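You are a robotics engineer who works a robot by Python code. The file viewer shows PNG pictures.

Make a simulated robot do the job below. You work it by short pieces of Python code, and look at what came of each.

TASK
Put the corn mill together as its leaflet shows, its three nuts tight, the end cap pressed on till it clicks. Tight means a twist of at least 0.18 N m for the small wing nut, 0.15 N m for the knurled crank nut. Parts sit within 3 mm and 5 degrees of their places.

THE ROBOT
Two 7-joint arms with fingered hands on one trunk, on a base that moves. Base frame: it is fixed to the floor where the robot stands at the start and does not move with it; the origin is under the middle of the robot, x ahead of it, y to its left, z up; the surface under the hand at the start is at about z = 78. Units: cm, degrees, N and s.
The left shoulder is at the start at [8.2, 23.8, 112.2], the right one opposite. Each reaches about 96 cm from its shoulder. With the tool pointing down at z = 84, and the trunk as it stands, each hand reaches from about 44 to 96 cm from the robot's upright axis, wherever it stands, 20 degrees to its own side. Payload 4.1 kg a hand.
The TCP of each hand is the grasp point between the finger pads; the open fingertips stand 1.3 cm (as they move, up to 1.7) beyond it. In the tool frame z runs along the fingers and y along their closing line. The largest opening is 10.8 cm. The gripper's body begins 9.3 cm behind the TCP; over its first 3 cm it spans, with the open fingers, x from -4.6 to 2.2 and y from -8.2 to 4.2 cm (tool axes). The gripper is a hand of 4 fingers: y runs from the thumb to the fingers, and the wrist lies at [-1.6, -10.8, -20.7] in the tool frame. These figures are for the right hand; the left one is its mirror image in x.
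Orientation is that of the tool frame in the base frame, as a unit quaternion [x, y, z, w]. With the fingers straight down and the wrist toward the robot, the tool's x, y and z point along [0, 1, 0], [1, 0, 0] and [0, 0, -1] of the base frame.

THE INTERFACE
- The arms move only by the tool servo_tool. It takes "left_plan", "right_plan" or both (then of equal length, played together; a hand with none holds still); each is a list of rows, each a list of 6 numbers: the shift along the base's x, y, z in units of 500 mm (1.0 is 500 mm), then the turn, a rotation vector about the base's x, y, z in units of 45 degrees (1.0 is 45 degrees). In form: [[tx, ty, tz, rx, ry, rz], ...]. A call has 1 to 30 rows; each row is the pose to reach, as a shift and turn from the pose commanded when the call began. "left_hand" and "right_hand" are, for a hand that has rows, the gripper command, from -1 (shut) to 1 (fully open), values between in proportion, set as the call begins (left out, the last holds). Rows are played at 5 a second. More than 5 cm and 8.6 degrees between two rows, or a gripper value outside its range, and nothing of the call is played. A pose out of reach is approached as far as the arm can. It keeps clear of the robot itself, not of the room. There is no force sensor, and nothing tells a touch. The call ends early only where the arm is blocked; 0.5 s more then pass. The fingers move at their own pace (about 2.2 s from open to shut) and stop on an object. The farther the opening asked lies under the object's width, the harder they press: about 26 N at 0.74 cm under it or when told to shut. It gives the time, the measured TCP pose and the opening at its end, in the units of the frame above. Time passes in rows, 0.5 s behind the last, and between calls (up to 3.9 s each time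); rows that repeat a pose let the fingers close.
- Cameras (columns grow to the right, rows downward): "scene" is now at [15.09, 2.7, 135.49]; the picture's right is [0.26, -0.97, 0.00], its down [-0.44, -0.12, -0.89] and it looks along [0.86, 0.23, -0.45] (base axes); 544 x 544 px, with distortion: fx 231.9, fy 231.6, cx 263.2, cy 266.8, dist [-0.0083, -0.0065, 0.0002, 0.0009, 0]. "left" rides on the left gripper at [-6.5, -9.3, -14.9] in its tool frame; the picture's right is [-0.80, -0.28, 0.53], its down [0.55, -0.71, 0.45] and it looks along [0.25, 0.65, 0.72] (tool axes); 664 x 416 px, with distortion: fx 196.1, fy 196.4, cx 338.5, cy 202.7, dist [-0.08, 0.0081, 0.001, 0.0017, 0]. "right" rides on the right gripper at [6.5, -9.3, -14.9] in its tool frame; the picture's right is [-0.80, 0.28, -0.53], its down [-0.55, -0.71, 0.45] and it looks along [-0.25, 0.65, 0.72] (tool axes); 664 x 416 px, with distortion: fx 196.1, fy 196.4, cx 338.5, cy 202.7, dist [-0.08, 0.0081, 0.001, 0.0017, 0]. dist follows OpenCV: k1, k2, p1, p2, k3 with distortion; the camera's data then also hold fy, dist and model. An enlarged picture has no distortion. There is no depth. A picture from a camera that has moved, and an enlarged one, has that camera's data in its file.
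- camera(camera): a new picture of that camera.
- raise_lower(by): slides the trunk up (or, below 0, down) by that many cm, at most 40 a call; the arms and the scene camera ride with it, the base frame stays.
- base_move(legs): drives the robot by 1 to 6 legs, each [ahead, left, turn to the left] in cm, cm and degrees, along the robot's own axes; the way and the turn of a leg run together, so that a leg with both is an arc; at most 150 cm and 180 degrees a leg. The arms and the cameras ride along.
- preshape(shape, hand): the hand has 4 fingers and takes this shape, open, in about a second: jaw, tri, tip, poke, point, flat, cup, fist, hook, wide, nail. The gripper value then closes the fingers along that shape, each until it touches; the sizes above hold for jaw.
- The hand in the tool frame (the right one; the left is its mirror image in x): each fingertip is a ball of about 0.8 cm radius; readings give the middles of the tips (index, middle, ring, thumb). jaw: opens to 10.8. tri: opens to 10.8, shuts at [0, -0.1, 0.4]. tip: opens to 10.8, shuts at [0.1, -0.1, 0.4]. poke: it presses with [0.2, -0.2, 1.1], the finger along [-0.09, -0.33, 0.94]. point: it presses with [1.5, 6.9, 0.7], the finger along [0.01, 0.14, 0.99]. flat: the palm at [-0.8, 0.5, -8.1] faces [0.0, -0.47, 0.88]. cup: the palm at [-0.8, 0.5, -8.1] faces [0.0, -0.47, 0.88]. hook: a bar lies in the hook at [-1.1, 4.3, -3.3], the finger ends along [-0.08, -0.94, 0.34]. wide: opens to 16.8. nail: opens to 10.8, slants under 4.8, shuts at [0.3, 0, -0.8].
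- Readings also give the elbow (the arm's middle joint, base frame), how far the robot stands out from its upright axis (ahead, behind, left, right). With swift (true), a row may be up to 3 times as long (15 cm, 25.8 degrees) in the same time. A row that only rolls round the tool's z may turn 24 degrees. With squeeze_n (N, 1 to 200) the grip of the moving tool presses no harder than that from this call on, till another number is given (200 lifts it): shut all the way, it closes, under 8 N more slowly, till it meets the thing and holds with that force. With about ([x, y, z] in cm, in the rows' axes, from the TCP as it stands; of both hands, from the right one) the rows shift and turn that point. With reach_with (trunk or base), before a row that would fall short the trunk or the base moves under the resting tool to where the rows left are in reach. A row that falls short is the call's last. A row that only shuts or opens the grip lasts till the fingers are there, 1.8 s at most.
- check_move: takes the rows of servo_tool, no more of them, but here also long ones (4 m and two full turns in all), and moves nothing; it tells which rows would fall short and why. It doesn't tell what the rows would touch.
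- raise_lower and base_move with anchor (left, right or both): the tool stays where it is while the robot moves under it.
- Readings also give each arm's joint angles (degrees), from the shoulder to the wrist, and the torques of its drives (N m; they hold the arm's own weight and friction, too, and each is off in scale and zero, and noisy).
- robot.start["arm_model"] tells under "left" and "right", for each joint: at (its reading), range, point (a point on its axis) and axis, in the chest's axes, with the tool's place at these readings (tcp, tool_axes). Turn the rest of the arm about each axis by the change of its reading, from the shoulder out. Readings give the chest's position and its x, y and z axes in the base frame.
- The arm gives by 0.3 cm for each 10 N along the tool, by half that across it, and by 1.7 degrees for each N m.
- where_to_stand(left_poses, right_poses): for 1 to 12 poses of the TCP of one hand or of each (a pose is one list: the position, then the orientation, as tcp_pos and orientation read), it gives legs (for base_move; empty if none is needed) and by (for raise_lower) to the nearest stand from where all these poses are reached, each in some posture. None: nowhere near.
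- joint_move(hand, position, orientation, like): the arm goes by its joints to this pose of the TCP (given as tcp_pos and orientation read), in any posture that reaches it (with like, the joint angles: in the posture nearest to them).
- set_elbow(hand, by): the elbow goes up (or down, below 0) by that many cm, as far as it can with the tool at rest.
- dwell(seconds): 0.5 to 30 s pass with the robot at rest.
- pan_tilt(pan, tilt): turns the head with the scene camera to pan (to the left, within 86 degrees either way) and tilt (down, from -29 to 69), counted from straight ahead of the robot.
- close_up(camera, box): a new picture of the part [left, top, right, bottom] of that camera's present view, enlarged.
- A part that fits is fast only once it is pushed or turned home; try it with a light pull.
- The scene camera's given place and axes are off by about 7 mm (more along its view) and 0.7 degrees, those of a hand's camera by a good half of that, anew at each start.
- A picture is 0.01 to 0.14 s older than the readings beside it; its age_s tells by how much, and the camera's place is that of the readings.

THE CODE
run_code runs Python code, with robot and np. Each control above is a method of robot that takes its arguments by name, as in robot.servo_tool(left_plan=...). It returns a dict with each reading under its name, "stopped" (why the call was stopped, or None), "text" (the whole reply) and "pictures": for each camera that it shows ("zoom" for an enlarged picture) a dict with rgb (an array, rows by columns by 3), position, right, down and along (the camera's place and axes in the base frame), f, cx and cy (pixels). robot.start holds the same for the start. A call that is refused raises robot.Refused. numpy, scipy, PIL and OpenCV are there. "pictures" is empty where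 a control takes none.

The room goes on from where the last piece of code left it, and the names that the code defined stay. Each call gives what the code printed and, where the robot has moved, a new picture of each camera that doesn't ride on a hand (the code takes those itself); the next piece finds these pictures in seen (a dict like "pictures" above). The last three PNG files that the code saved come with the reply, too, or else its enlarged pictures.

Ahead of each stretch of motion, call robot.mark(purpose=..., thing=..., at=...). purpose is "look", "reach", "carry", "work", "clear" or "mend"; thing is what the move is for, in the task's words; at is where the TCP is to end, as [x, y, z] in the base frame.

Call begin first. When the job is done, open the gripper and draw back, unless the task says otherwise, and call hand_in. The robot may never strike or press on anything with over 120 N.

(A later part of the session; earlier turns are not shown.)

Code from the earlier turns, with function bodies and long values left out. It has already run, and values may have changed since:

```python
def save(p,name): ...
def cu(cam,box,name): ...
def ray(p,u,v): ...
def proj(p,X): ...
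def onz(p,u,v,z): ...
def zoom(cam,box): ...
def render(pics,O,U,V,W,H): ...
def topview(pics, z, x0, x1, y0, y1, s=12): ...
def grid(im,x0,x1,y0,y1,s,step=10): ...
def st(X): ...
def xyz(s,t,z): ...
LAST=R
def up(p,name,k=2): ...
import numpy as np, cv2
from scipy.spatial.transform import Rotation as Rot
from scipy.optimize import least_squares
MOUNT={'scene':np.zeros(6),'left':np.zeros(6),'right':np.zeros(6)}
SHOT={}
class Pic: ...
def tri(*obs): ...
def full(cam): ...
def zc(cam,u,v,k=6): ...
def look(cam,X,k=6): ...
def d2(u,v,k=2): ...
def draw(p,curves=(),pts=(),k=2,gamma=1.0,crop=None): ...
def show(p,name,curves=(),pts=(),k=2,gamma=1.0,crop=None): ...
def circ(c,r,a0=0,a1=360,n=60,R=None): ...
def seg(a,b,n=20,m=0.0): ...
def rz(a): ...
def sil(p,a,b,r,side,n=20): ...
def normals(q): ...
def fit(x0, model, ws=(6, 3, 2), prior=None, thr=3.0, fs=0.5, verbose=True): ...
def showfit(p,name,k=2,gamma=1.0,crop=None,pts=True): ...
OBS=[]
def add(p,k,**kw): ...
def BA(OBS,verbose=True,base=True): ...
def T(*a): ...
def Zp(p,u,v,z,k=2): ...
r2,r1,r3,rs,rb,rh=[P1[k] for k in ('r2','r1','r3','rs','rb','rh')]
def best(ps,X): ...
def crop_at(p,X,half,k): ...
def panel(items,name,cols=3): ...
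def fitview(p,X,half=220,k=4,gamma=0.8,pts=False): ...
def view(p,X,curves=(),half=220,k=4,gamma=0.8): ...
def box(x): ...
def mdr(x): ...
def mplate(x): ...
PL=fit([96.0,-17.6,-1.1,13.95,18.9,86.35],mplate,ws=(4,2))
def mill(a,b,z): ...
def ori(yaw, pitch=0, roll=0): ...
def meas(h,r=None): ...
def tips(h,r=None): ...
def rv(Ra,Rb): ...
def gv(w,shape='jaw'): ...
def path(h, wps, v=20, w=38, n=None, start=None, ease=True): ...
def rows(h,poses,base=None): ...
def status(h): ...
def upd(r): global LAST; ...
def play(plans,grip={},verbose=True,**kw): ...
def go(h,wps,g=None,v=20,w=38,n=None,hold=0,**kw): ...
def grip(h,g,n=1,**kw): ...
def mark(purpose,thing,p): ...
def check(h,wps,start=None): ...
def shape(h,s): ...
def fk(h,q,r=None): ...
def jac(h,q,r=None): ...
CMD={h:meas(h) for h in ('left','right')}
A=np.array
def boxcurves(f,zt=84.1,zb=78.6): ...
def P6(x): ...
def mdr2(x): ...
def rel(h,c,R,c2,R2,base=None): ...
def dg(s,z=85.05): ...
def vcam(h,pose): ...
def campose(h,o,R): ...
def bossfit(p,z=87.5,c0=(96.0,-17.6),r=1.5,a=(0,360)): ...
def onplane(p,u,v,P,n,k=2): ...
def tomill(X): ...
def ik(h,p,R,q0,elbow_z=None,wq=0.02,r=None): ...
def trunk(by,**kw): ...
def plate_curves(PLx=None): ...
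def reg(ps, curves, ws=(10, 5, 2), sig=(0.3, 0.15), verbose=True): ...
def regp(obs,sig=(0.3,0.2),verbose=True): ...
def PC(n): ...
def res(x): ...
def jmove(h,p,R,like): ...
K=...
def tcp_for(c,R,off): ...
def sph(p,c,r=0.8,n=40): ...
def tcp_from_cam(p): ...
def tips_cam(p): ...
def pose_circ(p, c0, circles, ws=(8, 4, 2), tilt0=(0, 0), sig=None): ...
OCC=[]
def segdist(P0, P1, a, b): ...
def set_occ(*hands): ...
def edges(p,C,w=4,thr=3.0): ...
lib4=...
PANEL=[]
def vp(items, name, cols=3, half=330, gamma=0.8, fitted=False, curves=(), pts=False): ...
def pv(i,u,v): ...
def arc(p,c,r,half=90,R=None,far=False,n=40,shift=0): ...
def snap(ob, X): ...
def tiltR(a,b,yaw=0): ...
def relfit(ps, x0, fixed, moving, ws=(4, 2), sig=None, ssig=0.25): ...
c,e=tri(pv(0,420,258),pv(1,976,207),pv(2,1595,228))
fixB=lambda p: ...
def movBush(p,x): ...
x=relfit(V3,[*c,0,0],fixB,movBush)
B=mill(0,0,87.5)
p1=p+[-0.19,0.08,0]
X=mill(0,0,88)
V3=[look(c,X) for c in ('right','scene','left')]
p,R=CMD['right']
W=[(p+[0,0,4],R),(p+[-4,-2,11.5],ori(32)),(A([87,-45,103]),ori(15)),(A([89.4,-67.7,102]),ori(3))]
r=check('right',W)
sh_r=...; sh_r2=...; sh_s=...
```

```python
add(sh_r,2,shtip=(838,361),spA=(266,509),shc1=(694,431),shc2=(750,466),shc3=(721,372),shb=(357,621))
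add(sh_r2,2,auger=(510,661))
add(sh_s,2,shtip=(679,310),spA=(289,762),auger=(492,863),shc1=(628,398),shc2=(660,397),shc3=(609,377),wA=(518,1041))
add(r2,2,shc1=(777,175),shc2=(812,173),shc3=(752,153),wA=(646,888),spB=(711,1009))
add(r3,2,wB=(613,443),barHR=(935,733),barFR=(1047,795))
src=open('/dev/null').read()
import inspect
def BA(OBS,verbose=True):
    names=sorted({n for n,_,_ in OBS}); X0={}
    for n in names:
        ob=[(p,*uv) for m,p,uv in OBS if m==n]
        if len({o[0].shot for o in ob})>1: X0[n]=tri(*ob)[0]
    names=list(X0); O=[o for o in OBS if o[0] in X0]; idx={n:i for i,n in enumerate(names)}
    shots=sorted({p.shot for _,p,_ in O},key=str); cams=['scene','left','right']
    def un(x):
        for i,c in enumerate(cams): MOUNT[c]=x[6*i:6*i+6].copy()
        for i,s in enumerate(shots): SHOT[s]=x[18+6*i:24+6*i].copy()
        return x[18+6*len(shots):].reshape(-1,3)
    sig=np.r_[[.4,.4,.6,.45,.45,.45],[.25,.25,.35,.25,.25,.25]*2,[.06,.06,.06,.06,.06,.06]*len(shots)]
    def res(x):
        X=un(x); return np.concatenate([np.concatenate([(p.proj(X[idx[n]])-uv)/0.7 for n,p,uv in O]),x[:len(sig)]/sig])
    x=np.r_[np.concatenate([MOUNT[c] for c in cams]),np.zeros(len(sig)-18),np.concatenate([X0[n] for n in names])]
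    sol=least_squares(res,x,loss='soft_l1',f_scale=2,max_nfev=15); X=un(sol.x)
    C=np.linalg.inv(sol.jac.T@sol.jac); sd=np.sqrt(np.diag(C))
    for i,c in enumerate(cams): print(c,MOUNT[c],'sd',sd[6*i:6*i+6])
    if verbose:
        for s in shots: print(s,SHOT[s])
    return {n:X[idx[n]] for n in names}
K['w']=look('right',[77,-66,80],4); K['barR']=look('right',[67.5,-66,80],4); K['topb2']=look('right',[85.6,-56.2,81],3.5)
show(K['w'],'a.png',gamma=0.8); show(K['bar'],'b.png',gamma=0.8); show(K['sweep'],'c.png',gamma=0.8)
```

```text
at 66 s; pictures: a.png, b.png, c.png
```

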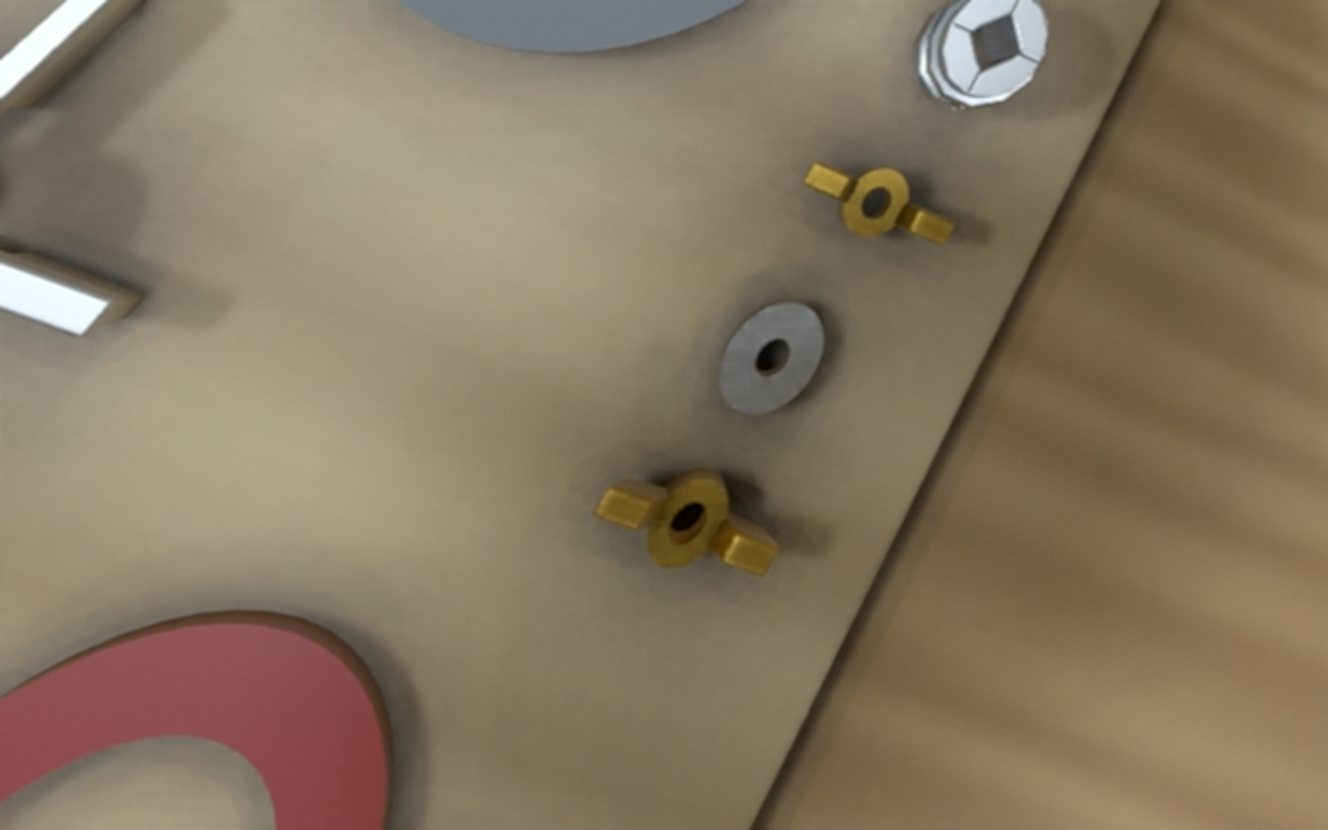

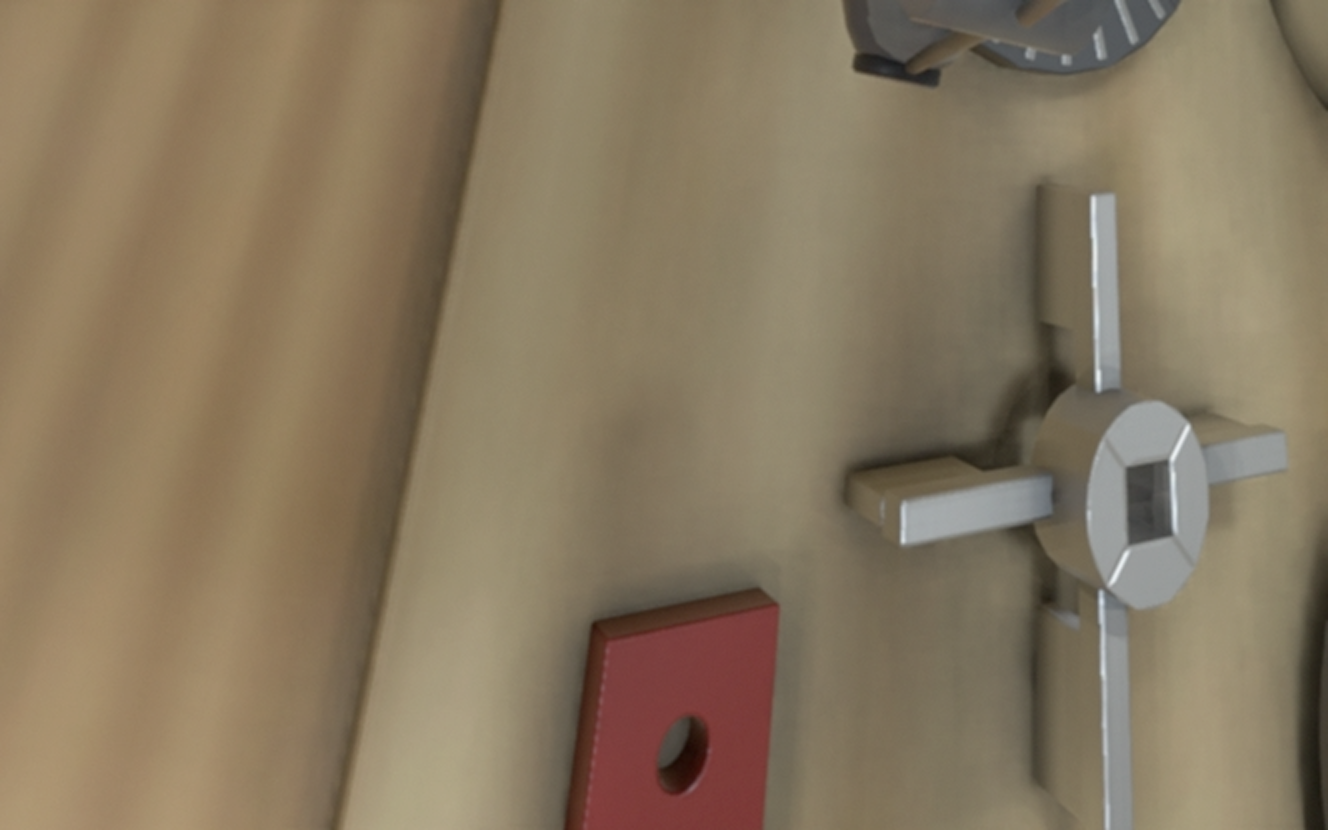

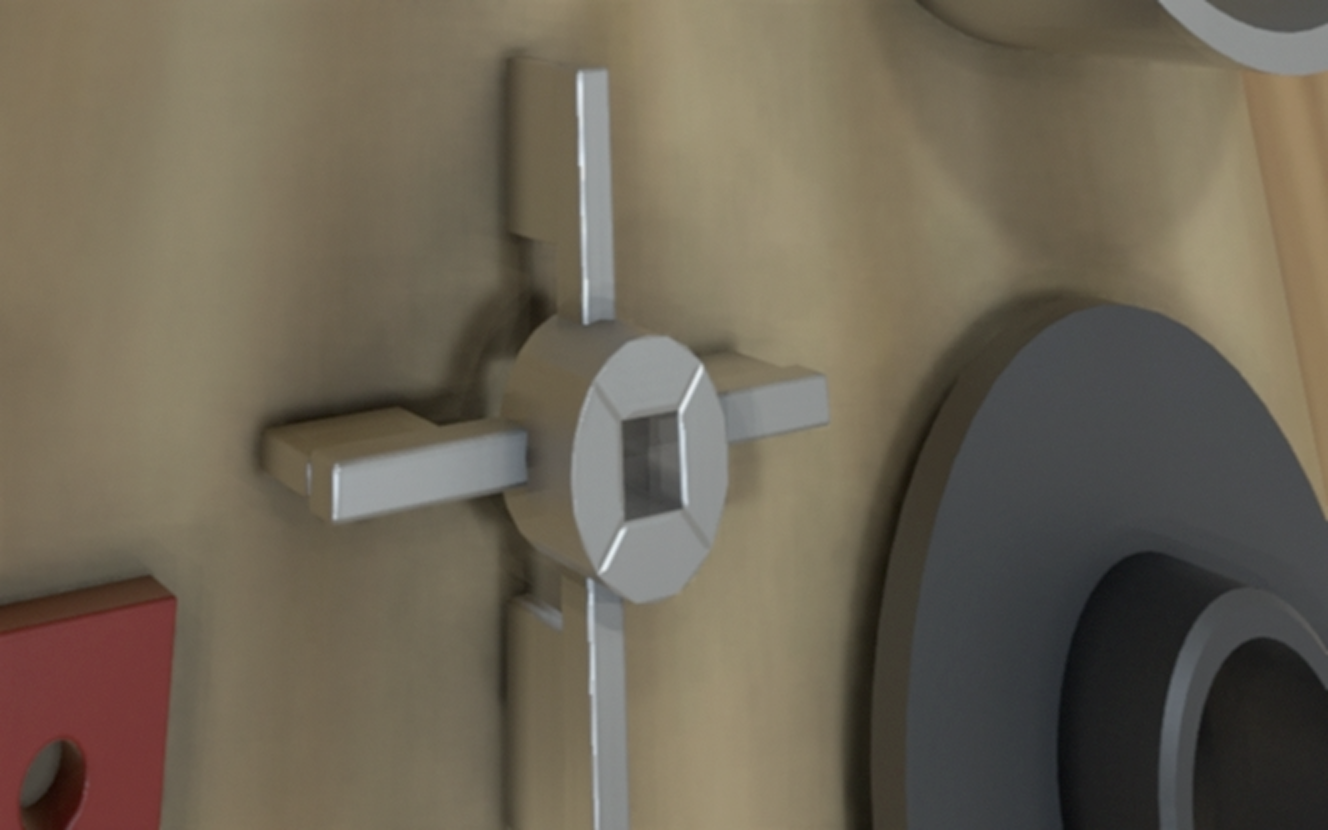

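```python
add(K['w'],2,wA=(876,202),spB=(772,356),wB=(686,521))
add(K['bar'],2,barBL=(779,604),barFL=(607,640),barHL=(683,755)); add(K['sweep'],2,sweep=(652,466))
PT=BA(OBS)
for k in ('shtip','shc1','shc2','shc3','auger','spA','spB','wA','wB','sweep','burr','bush','barHL','barBL','barFL','RBL','LBR','boss'): print(k,PT[k])
def shaft_edges(p,c,R,z0,z1,a=0.45):
    # silhouette edges of the square bar, c: centre of its shoulder
    o,_=p.pose(); d=R.T@(o-c); cs=[A([i*a,j*a,0]) for i in (1,-1) for j in (1,-1)]; n=np.cross(d,[0,0,1.]); cs.sort(key=lambda q:q@n)
    return [seg(c+R@(q+[0,0,z0]),c+R@(q+[0,0,z1]),30) for q in (cs[0],cs[-1])]
def sq(c,R,a): return [seg(c+R@A([*q1,0])*a,c+R@A([*q2,0])*a,8,0.12) for q1,q2 in [((1,1),(1,-1)),((1,-1),(-1,-1)),((-1,-1),(-1,1)),((-1,1),(1,1))]]
OCC.clear()
c=(PT['shc2']+PT['shc3'])/2
def msh(x):
    R=tiltR(*x[3:6]); c=A(x[:3]); out=[]
    for p in (sh_r,sh_s,r2,rs):
        out+=[(p,e) for e in shaft_edges(p,c,R,-13.5,-.3,x[6])]+[(p,arc(p,c+R[:,2]*x[7],0.22,100,R,far=True,n=10))][:0]
    return out
SH=fit([*c,-1,-0.4,3,0.43,2.8],msh,ws=(4,2),prior=lambda x:[(x[2]-c[2])/0.01,x[7]-2.8])
R=tiltR(*SH[3:6]); print('tip in shaft frame',R.T@(PT['shtip']-SH[:3]))
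d1=PT['shc2']-PT['shc1']; d2_=PT['shc3']-PT['shc1']; print(d1,d2_)
showfit(sh_r,'a.png')
```

```text
scene [ 0.1   0.5  -0.14 -0.08 -0.36 -0.28] sd [0.12 0.18 0.13 0.11 0.08 0.09]
left [-0.05  0.22 -0.02  0.21 -0.1   0.07] sd [0.11 0.11 0.11 0.1  0.11 0.08]
right [ 0.01 -0.01  0.02 -0.43 -0.08 -0.06] sd [0.1  0.1  0.13 0.11 0.1  0.08]
('left', 0) [ 0.    0.02  0.06  0.04 -0.04 -0.06]
('left', 1) [-0.04 -0.02  0.   -0.1   0.    0.04]
('left', 11) [ 0.05  0.03 -0.05  0.04 -0.    0.03]
('left', 3) [ 0.03  0.01 -0.    0.01 -0.01  0.  ]
('left', 7) [-0.01 -0.03 -0.   -0.01  0.   -0.01]
('right', 0) [-0.03 -0.03  0.02  0.07 -0.01 -0.07]
('right', 1) [ 0.04  0.01 -0.01 -0.03  0.    0.09]
('right', 18) [-0.01 -0.01 -0.02  0.02  0.02 -0.04]
('right', 25) [ 0.    0.16  0.   -0.    0.02  0.05]
('right', 7) [-0.01 -0.12  0.   -0.06 -0.   -0.02]
('scene', 0) [ 0.01 -0.02  0.   -0.05 -0.02  0.03]
('scene', 1) [-0.03  0.01  0.02  0.01  0.01 -0.01]
('scene', 18) [-0.   -0.01  0.   -0.01 -0.   -0.  ]
('scene', 25) [-0.01 -0.   -0.02  0.04 -0.   -0.03]
('scene', 7) [ 0.01  0.01 -0.01 -0.01  0.01  0.01]
shtip [ 89.55 -67.97  98.17]
shc1 [ 89.14 -67.59  95.44]
shc2 [ 89.14 -68.41  95.48]
shc3 [ 89.99 -67.56  95.42]
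auger [ 84.21 -66.75  82.83]
spA [ 90.38 -65.26  79.58]
spB [ 77.29 -66.55  79.64]
wA [ 80.51 -66.67  80.08]
wB [ 74.53 -66.79  80.04]
sweep [ 74.18 -51.44  82.07]
burr [ 73.9  -40.93  80.79]
bush [ 65.85 -38.62  80.77]
barHL [ 67.22 -53.99  79.7 ]
barBL [ 68.52 -52.56  79.71]
barFL [ 65.82 -52.65  79.61]
RBL [ 92.15 -35.08  78.5 ]
LBR [94.79  2.13 78.67]
boss [ 95.86 -17.62  87.56]
fit [ 89.59 -67.99  95.45   0.04   0.04   1.9    0.45   2.8 ] n 229 med px 0.20
tip in shaft frame [-0.03  0.02  2.72]
[ 0.   -0.82  0.03] [ 0.85  0.03 -0.02]
at 66 s; pictures: a.png
```

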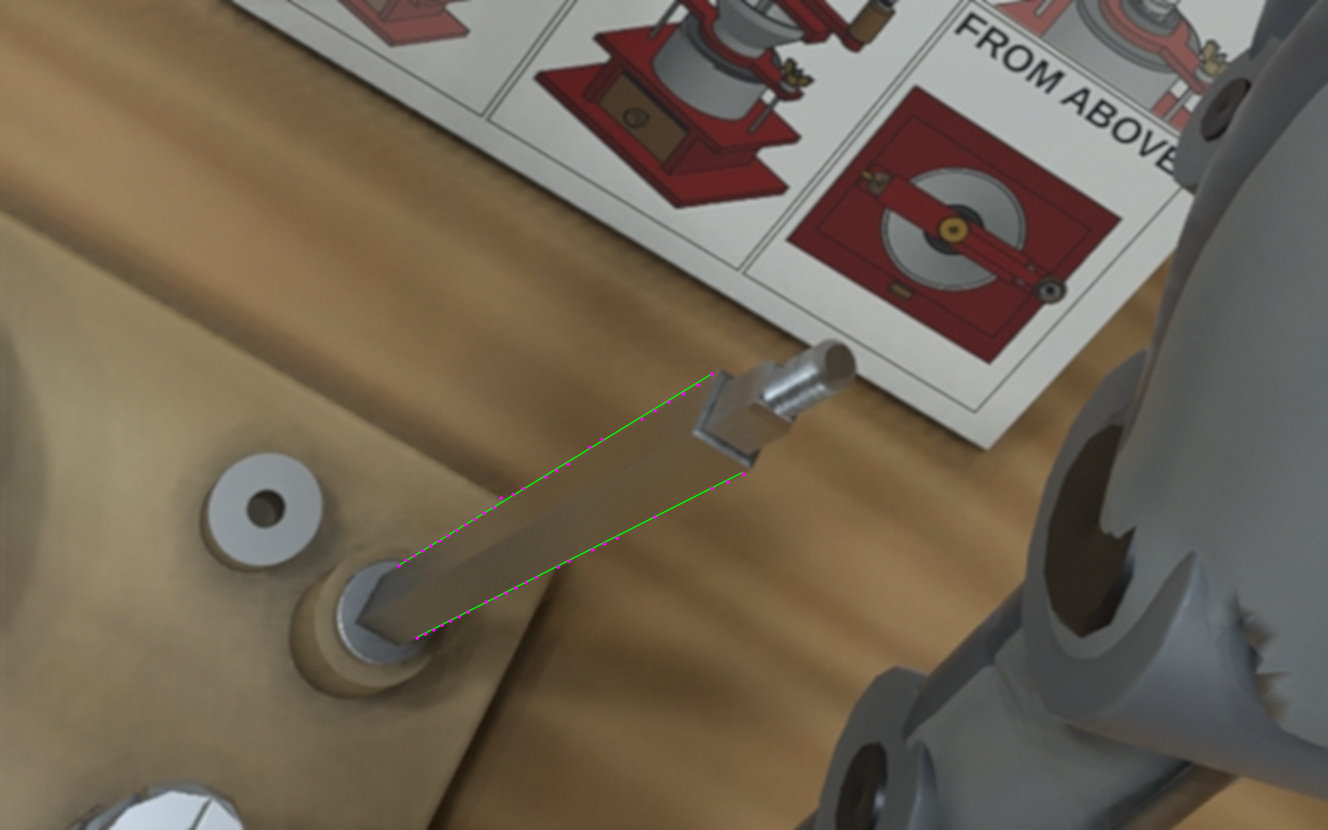

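```python
R=ori(1.7); p=tcp_for([89.59,-68.05,94.35],R,[0.1,-0.05,0.35])
go('right',[(p+[0,0,4.5],R),(p,R)],g=gv(2.4),v=6)
print(LAST['right_fingertips'])
p6=look('right',[89.6,-68,94.5],6)
set_occ('right')
def tipfit(p,i,r=0.73,ws=(8,4,2)):
    c0=tips_cam(p)[i]; o,_=p.pose(); d=(c0-o)/np.linalg.norm(c0-o)
    return c0
show(p6,'a.png',[sph(p6,c) for c in tips_cam(p6)]+shaft_edges(p6,SH[:3],rz(1.9),-8,0)+sq(SH[:3],rz(1.9),.45),gamma=0.8); print(tcp_from_cam(p6)[0])
```

```text
right t67.6 tcp [ 89.56 -68.08  94.68] err [-0.09  0.07 -0.02] rot err [0.12 0.23 0.11] w 2.26 q [35.4, 77.9, -40.2, 100.1, 62.8, -52.3, 32.9] stopped None
[[0.07, 1.78, 0.38], [-0.96, -0.43, -5.08], [-2.73, -0.85, -5.93], [-0.11, -1.99, 0.3]]
[ 89.64 -68.14  94.68]
at 68 s; pictures: scene, a.png
```

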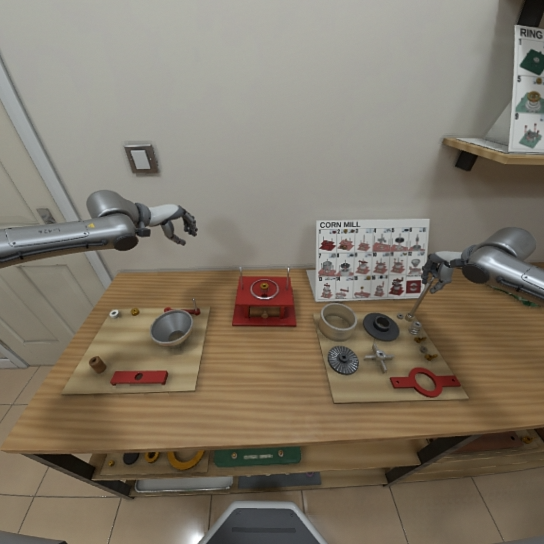

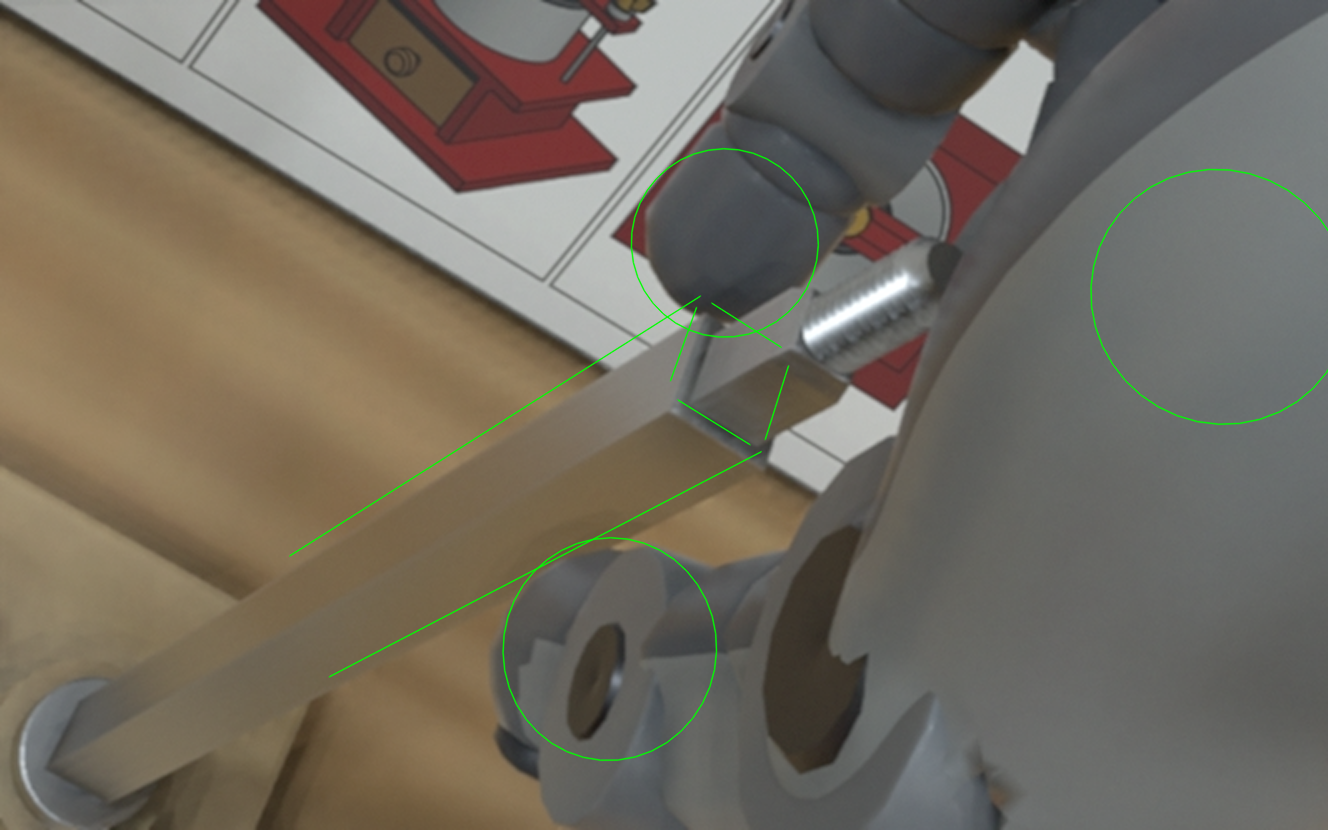

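```python
grip('right',-1,squeeze_n=16)
print(LAST['right_fingertips'])
q0=LAST['right_joint angles']
for yaw in (-30,-45,-60,-75):
    for nm,p in [('mill91',[96,-17.7,91]),('mill109',[96,-17.7,109]),('sweep',[74.2,-51.4,81.5]),('burr',[73.9,-40.9,80.5])]:
        q,e1,e2,el=ik('right',A(p),ori(yaw,0,25),[70,50,-60,100,50,-70,80]); print(yaw,nm,q.round(),round(e1,2),el.round())
```

```text
right t69.1 tcp [ 89.58 -68.08  94.64] err [-0.06  0.07 -0.06] rot err [0.12 0.23 0.11] w 0.57 q [35.3, 77.9, -40.2, 100.1, 62.8, -52.3, 32.9] stopped None
[[0.35, 0.78, 0.42], [-0.86, -0.31, -5.55], [-2.73, -0.59, -6.37], [0.12, -1.19, 0.36]]
-30 mill91 [ 59.  27. -67.  94.  21. -80. 116.] 0.0 [ 65. -51. 106.]
-30 mill109 [ 75.  33. -61. 102.  39. -92. 115.] 0.0 [ 69. -51. 117.]
-30 sweep [  2.  66. -40. 127.   7. -56. 106.] 0.0 [ 34. -76. 104.]
-30 burr [ 15.  57. -57. 129.  -2. -70. 115.] 0.0 [ 40. -72. 100.]
-45 mill91 [ 60.  23. -68.  91.  20. -92. 128.] 0.0 [ 66. -47. 106.]
-45 mill109 [  76.   28.  -61.   99.   37. -103.  126.] 0.0 [ 69. -48. 117.]
-45 sweep [  8.  64. -48. 128.   1. -71. 123.] 0.0 [ 36. -75. 103.]
-45 burr [ 18.  52. -61. 129.  -5. -86. 128.] 0.0 [ 42. -70.  98.]
-60 mill91 [  62.   17.  -68.   85.   21. -102.  140.] 0.0 [ 66. -44. 106.]
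-60 mill109 [  77.   22.  -61.   93.   36. -114.  137.] 0.0 [ 70. -44. 117.]
-60 sweep [ 13.  60. -53. 129.   0. -87. 136.] 0.0 [ 39. -73. 102.]
-60 burr [  21.   46.  -63.  128.   -5. -102.  138.] 0.0 [ 44. -67.  96.]
-75 mill91 [  65.   11.  -68.   77.   24. -110.  150.] 0.0 [ 67. -39. 106.]
-75 mill109 [  88.   22.  -73.   87.   52. -115.  157.] 0.0 [ 70. -41. 123.]
-75 sweep [  17.   54.  -54.  128.    2. -103.  145.] 0.0 [ 41. -71.  99.]
-75 burr [  23.   39.  -62.  125.   -3. -115.  147.] 0.0 [ 46. -63.  94.]
at 69 s; pictures: scene
```

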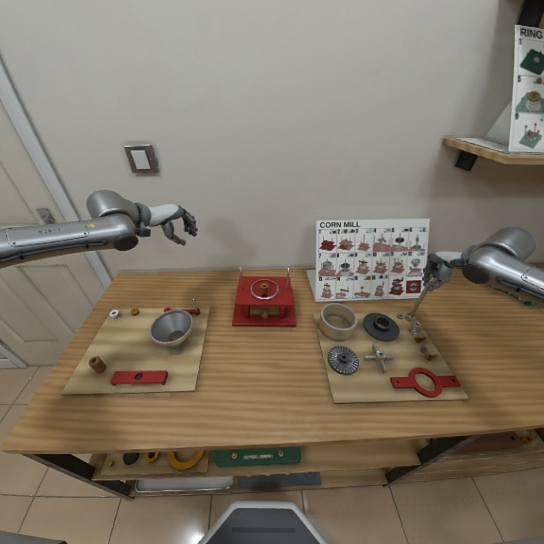

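```python
p,R=CMD['right']; R2=ori(-0.5)
pe=tcp_for(mill(0,0,105.4),R2,[0.2,-0.2,0.35])
W=[(p+[0,0,2.2],R),(p+[0,0,4.5],R),(A([88,-58,104.5]),R),(A([87,-30,106.5]),R2),(A([92,-18.6,106.8]),R2),(pe,R2)]
r=check('right',W)
if 'every row' in r['text']:
    mark('carry','shaft',pe-[0,0,3])
    ps=path('right',W[:2],v=5); ps+=path('right',W[2:],v=17,start=W[1])
    play({'right':ps})
    print(LAST['right_fingertips'])
    X=mill(0,0,89.5); V3=[look(c,X) for c in ('right','scene','left')]
    vp([(V3[0],X,2),(V3[1],X,6),(V3[2],X,3)],'a.png')
    Xm=mill(0,0,98); U3=[look('right',Xm,3),look('scene',Xm,5),look('left',Xm,2)]
    panel([draw(q,k=1) for q in U3],'b.png')
```

```text
6 rows: every row is in reach
right fingertips at the last pose, as now bent (base frame): [[96.7, 19.3, 105.4], [96.1, 17.8, 111.4], [96.4, 16.0, 112.3], [94.9, 18.4, 105.5]]
right t74.4 tcp [ 96.19 -17.65 105.9 ] err [-0.04  0.29  0.15] rot err [0.   0.   0.09] w 0.39 q [75.9, 29.0, -59.7, 93.8, 44.9, -90.8, 73.1] stopped None
[[0.37, 0.81, 0.48], [-0.91, -0.21, -6.38], [-2.71, -0.49, -7.05], [0.09, -1.1, 0.27]]
at 74 s; pictures: scene, a.png, b.png
```

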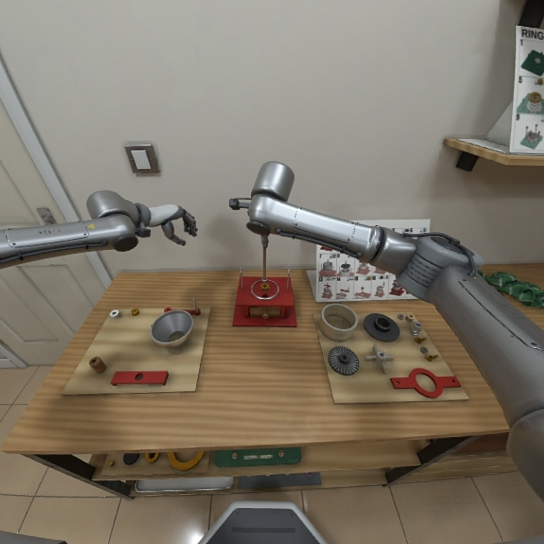

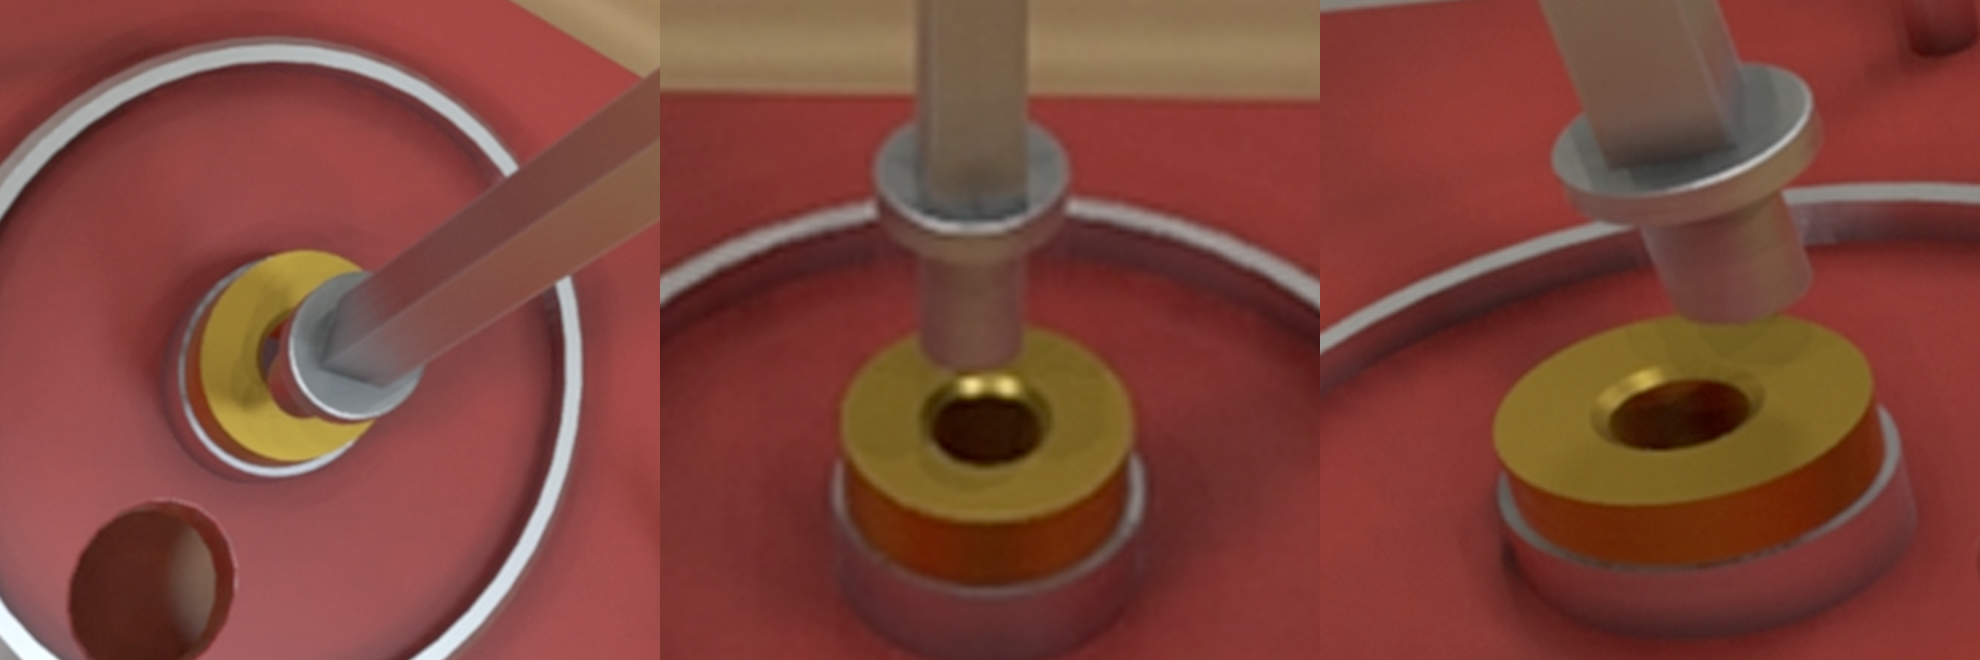

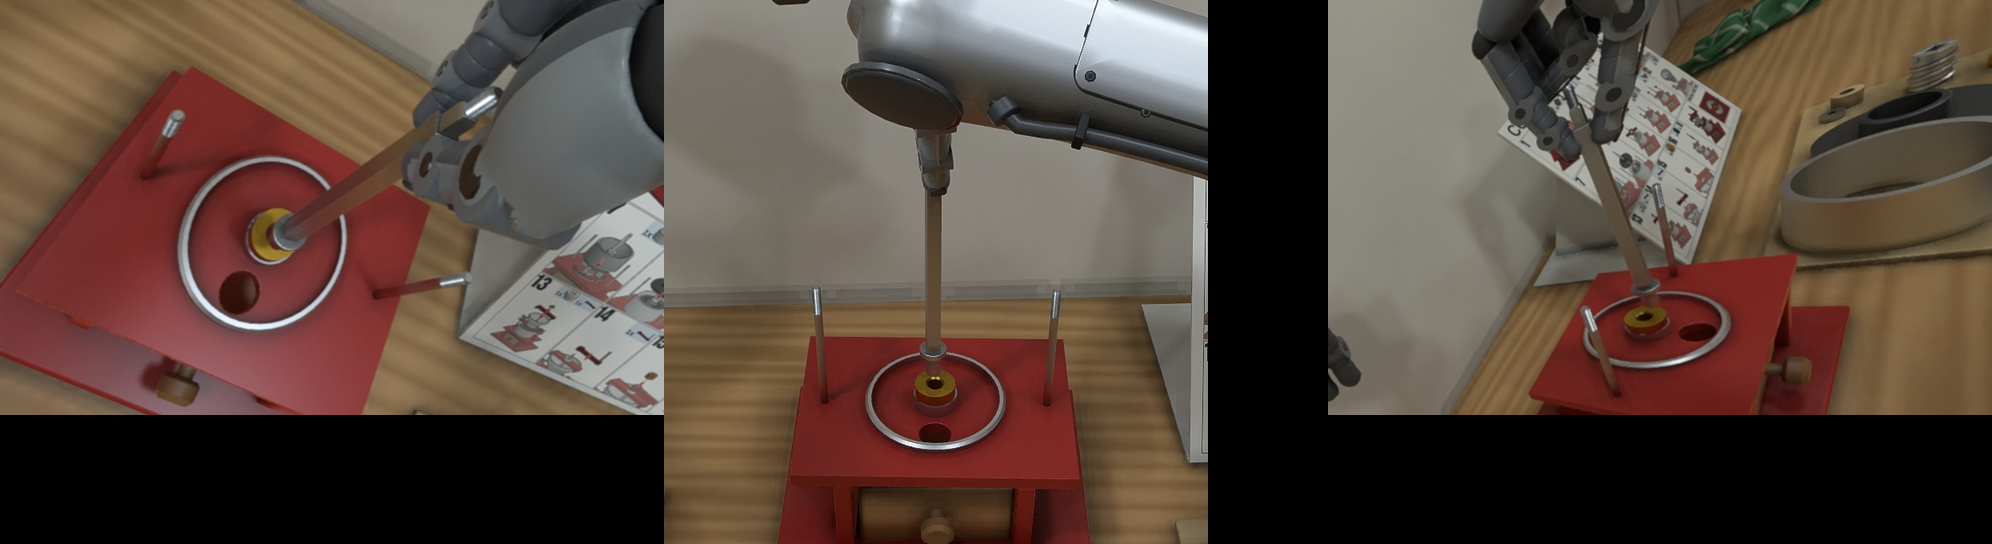

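```python
vp([(V3[0],X,2),(V3[1],X,6),(V3[2],X,3)],'a.png'); set_occ('right')
BT=mill(0,0,88.4)
print([snap(pv(i,*uv),BT) for i,uv in enumerate([(296,356),(987,420),(1680,408)])])
c,e=tri(pv(0,356,347),pv(1,972,175),pv(2,1682,130)); print(c,e)
def fixBush(p):
    if p in U3: return []
    return [arc(p,BT,1.39,100),arc(p,BT,.64,100),arc(p,BT-[0,0,.9],1.39,70)]
def movSh(p,x):
    R=tiltR(*x[3:6]); c=A(x[:3])
    if p in U3: return shaft_edges(p,c,R,2,12.5)
    return [arc(p,c,x[6],120,R),arc(p,c-R[:,2]*.4,x[6],60,R)]+shaft_edges(p,c,R,1.2,3.5)+([sil(p,c-R[:,2]*1.3,c-R[:,2]*1.8,x[7],s,10) for s in (1,-1)]+[arc(p,c-R[:,2]*x[8],x[7],50,R,n=12)] if p.cam!='right' else [])
x=relfit(V3+U3,[*c,0,-1.5,-3,0.9,0.5,2.0],fixBush,movSh,ws=(5,3,2))
R=tiltR(*x[3:6]); print('pivot end - bush',x[:3]-R[:,2]*x[8]-BT,'top',x[:3]+R[:,2]*13.5-BT); SHX=x
vp([(V3[0],X,2),(V3[1],X,6),(V3[2],X,3)],'a.png',fitted=True)
```

```text
[array([ 0.18, -0.03,  0.06]), array([ 0.03, -0.02,  0.03]), array([ 0.06,  0.02, -0.  ])]
[ 95.42 -17.61  92.1 ] [0.03, 0.04, 0.02]
fit [ 95.43 -17.56  92.1   -0.09  -1.59  -7.15   0.87   0.5    2.14   0.04   0.    -0.07   0.46  -0.21  -1.15  -0.01  -0.01   0.05] n 804 med px 0.38
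pivot end - bush [-0.53  0.18  1.56] top [-0.97  0.2  17.2 ]
at 74 s; pictures: a.png
```

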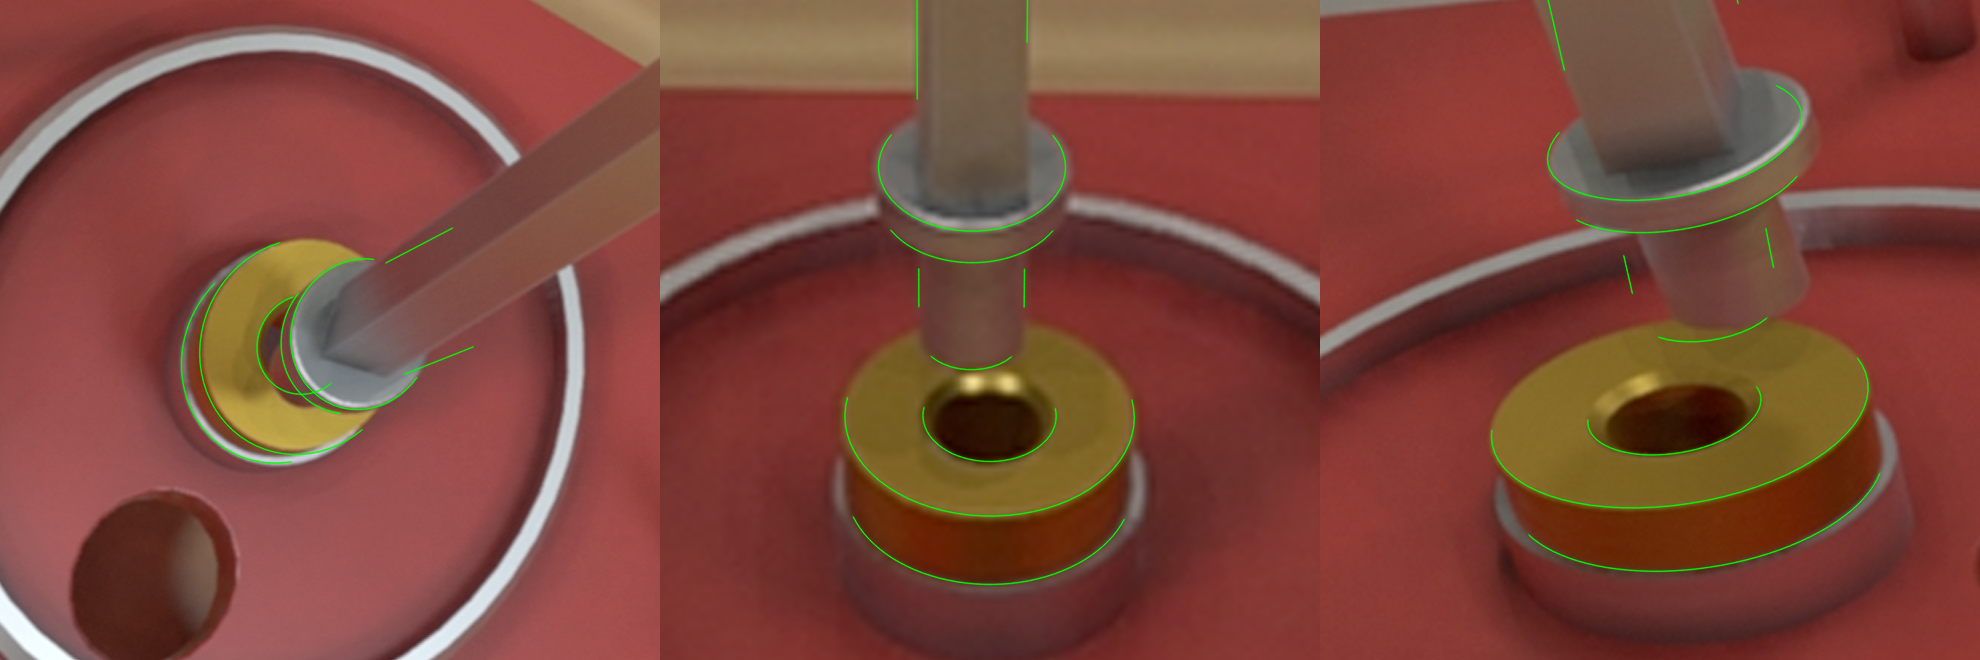

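```python
for p in V3: SHOT.pop(p.shot,None)
vp([(V3[0],X,2),(V3[1],X,6),(V3[2],X,3)],'a.png')
[snap(pv(i,*uv),BT) for i,uv in enumerate([(296,356),(987,420),(1680,408)])]
x=relfit(V3+U3,[*c,0,2.6,-6,0.9,0.5,2.0],fixBush,movSh,ws=(4,3,2),ssig=0.1)
R=tiltR(*x[3:6]); print('pivot end - bush',x[:3]-R[:,2]*x[8]-BT,'top',x[:3]+R[:,2]*13.5-BT); SHX=x
vp([(V3[0],X,2),(V3[1],X,6),(V3[2],X,3)],'a.png',fitted=True)
vp([(U3[0],Xm,2),(U3[1],Xm,2),(U3[2],Xm,3)],'b.png',fitted=True)
```

```text
fit [ 95.39 -17.57  92.14  -0.34   3.66  -3.16   0.89   0.5    2.04   0.01   0.06   0.     0.22  -0.07  -0.41   0.04  -0.01  -0.01] n 951 med px 0.38
pivot end - bush [-0.76  0.16  1.7 ] top [ 0.23  0.25 17.21]
at 74 s; pictures: a.png, b.png
```

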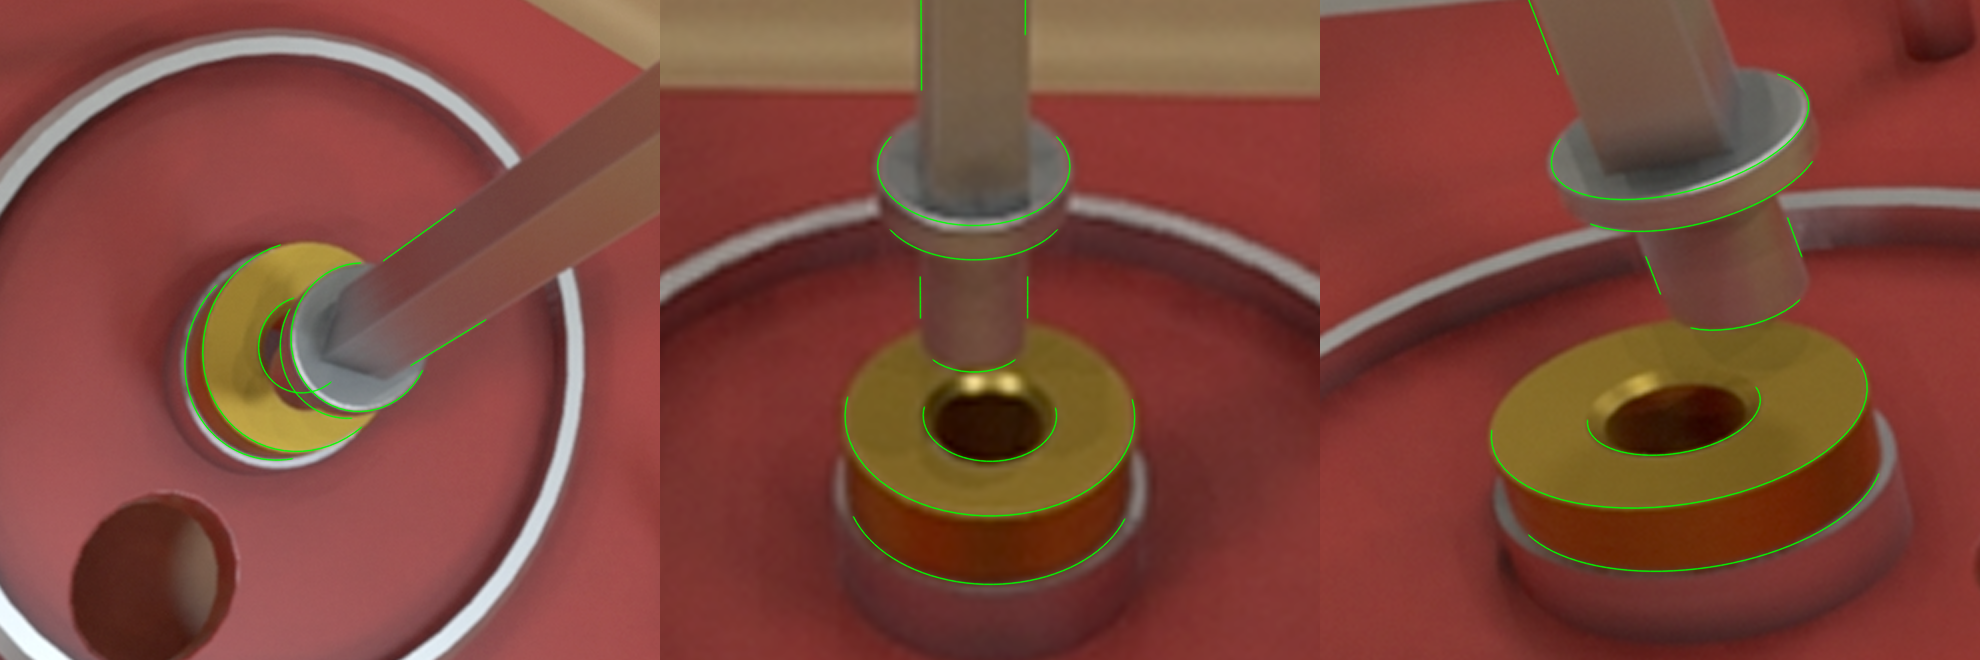

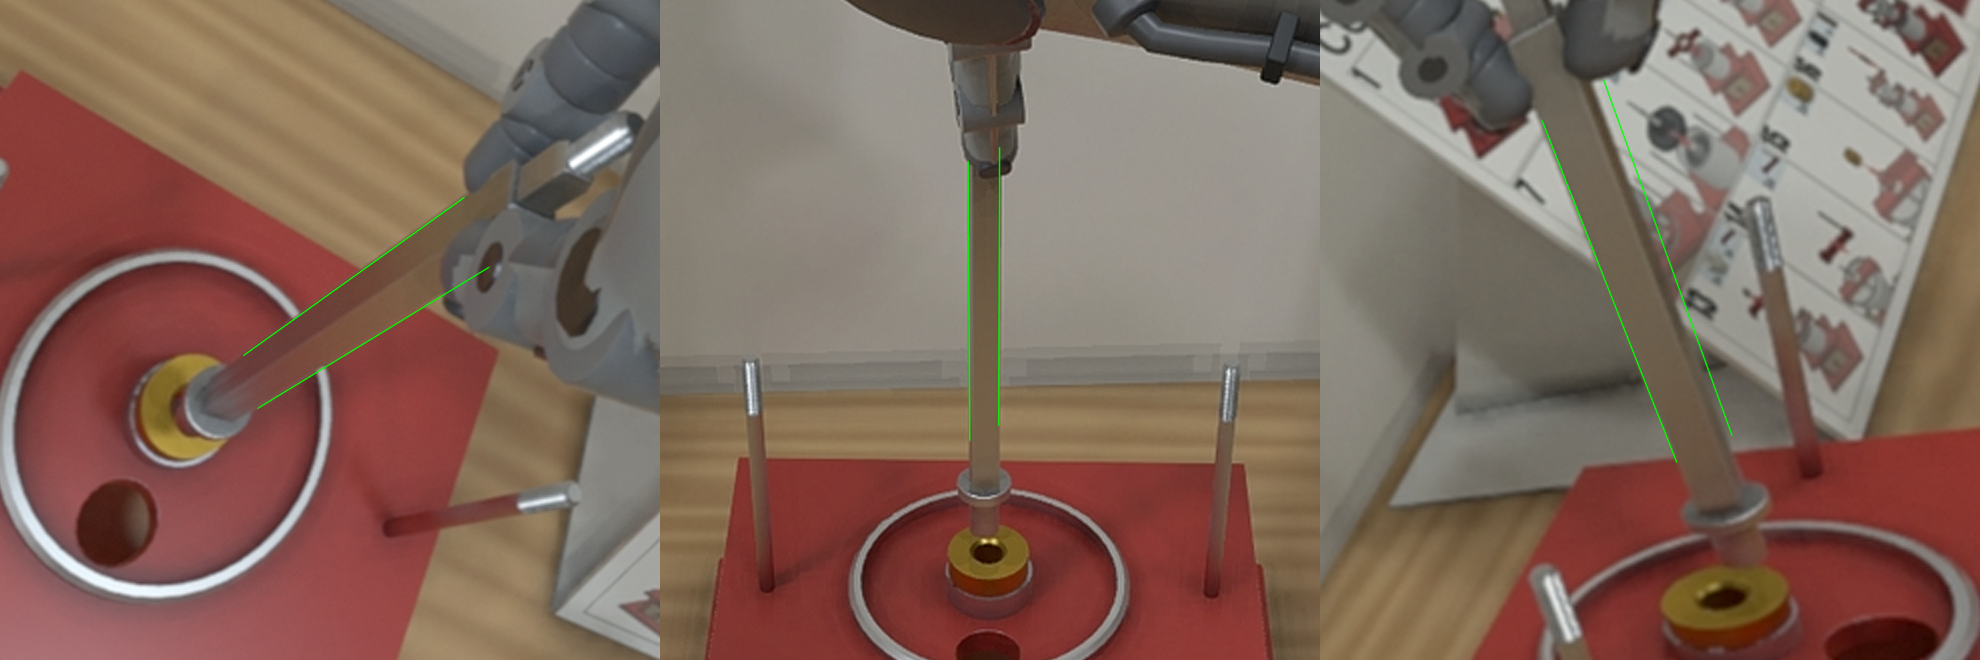

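```python
R=tiltR(-0.3,3.8,8); c=SHX[:3]-R[:,2]*2.04
go('right',[rel('right',c,R,BT+[0,0,0.5],rz(-1))],v=2.5,w=12)
print(LAST['right_fingertips'])
X=mill(0,0,89.5); V3=[look(c,X) for c in ('right','scene','left')]; U3=[look('right',Xm,3),look('scene',Xm,5),look('left',Xm,2)]; set_occ('right')
def fixBush(p):
    if p in U3: return []
    return [arc(p,BT,1.39,100),arc(p,BT-[0,0,.9],1.39,70)]+([arc(p,BT,.64,70)] if p.cam!='right' else [])
for p in V3:
    relfit([p],[0],fixBush,lambda p,x:[],ws=(8,4,2),sig=[1])
x=relfit(V3+U3,[*(BT+[0,0,2.54]),0,0,-1,0.89,0.5,2.04],fixBush,movSh,ws=(6,3,2),ssig=0.1)
R=tiltR(*x[3:6]); print('pivot end - bush',x[:3]-R[:,2]*x[8]-BT,'top',x[:3]+R[:,2]*13.5-BT); SHX=x
vp([(V3[0],X,2),(V3[1],X,6),(V3[2],X,3)],'a.png',fitted=True)
```

```text
right t76.9 tcp [ 95.96 -18.19 104.53] err [ 0.08 -0.03 -0.04] rot err [-0.29  0.18 -0.  ] w 0.4 q [74.3, 27.5, -61.7, 95.3, 38.0, -95.6, 82.9] stopped None
[[0.37, 0.81, 0.48], [-0.91, -0.21, -6.38], [-2.71, -0.49, -7.05], [0.09, -1.1, 0.27]]
fit [ 0.    0.14 -0.06 -0.13] n 82 med px 0.39
fit [ 0.   -0.03 -0.01  0.08] n 123 med px 0.31
fit [ 0.   -0.    0.01 -0.02] n 124 med px 0.48
fit [ 95.94 -17.96  90.72  -0.15   0.86   0.59   0.87   0.51   2.07  -0.04   0.13   0.1    0.2   -0.11  -0.41   0.02  -0.05   0.02] n 922 med px 0.36
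pivot end - bush [-0.12 -0.22  0.26] top [ 0.11 -0.18 15.82]
at 77 s; pictures: scene, a.png
```

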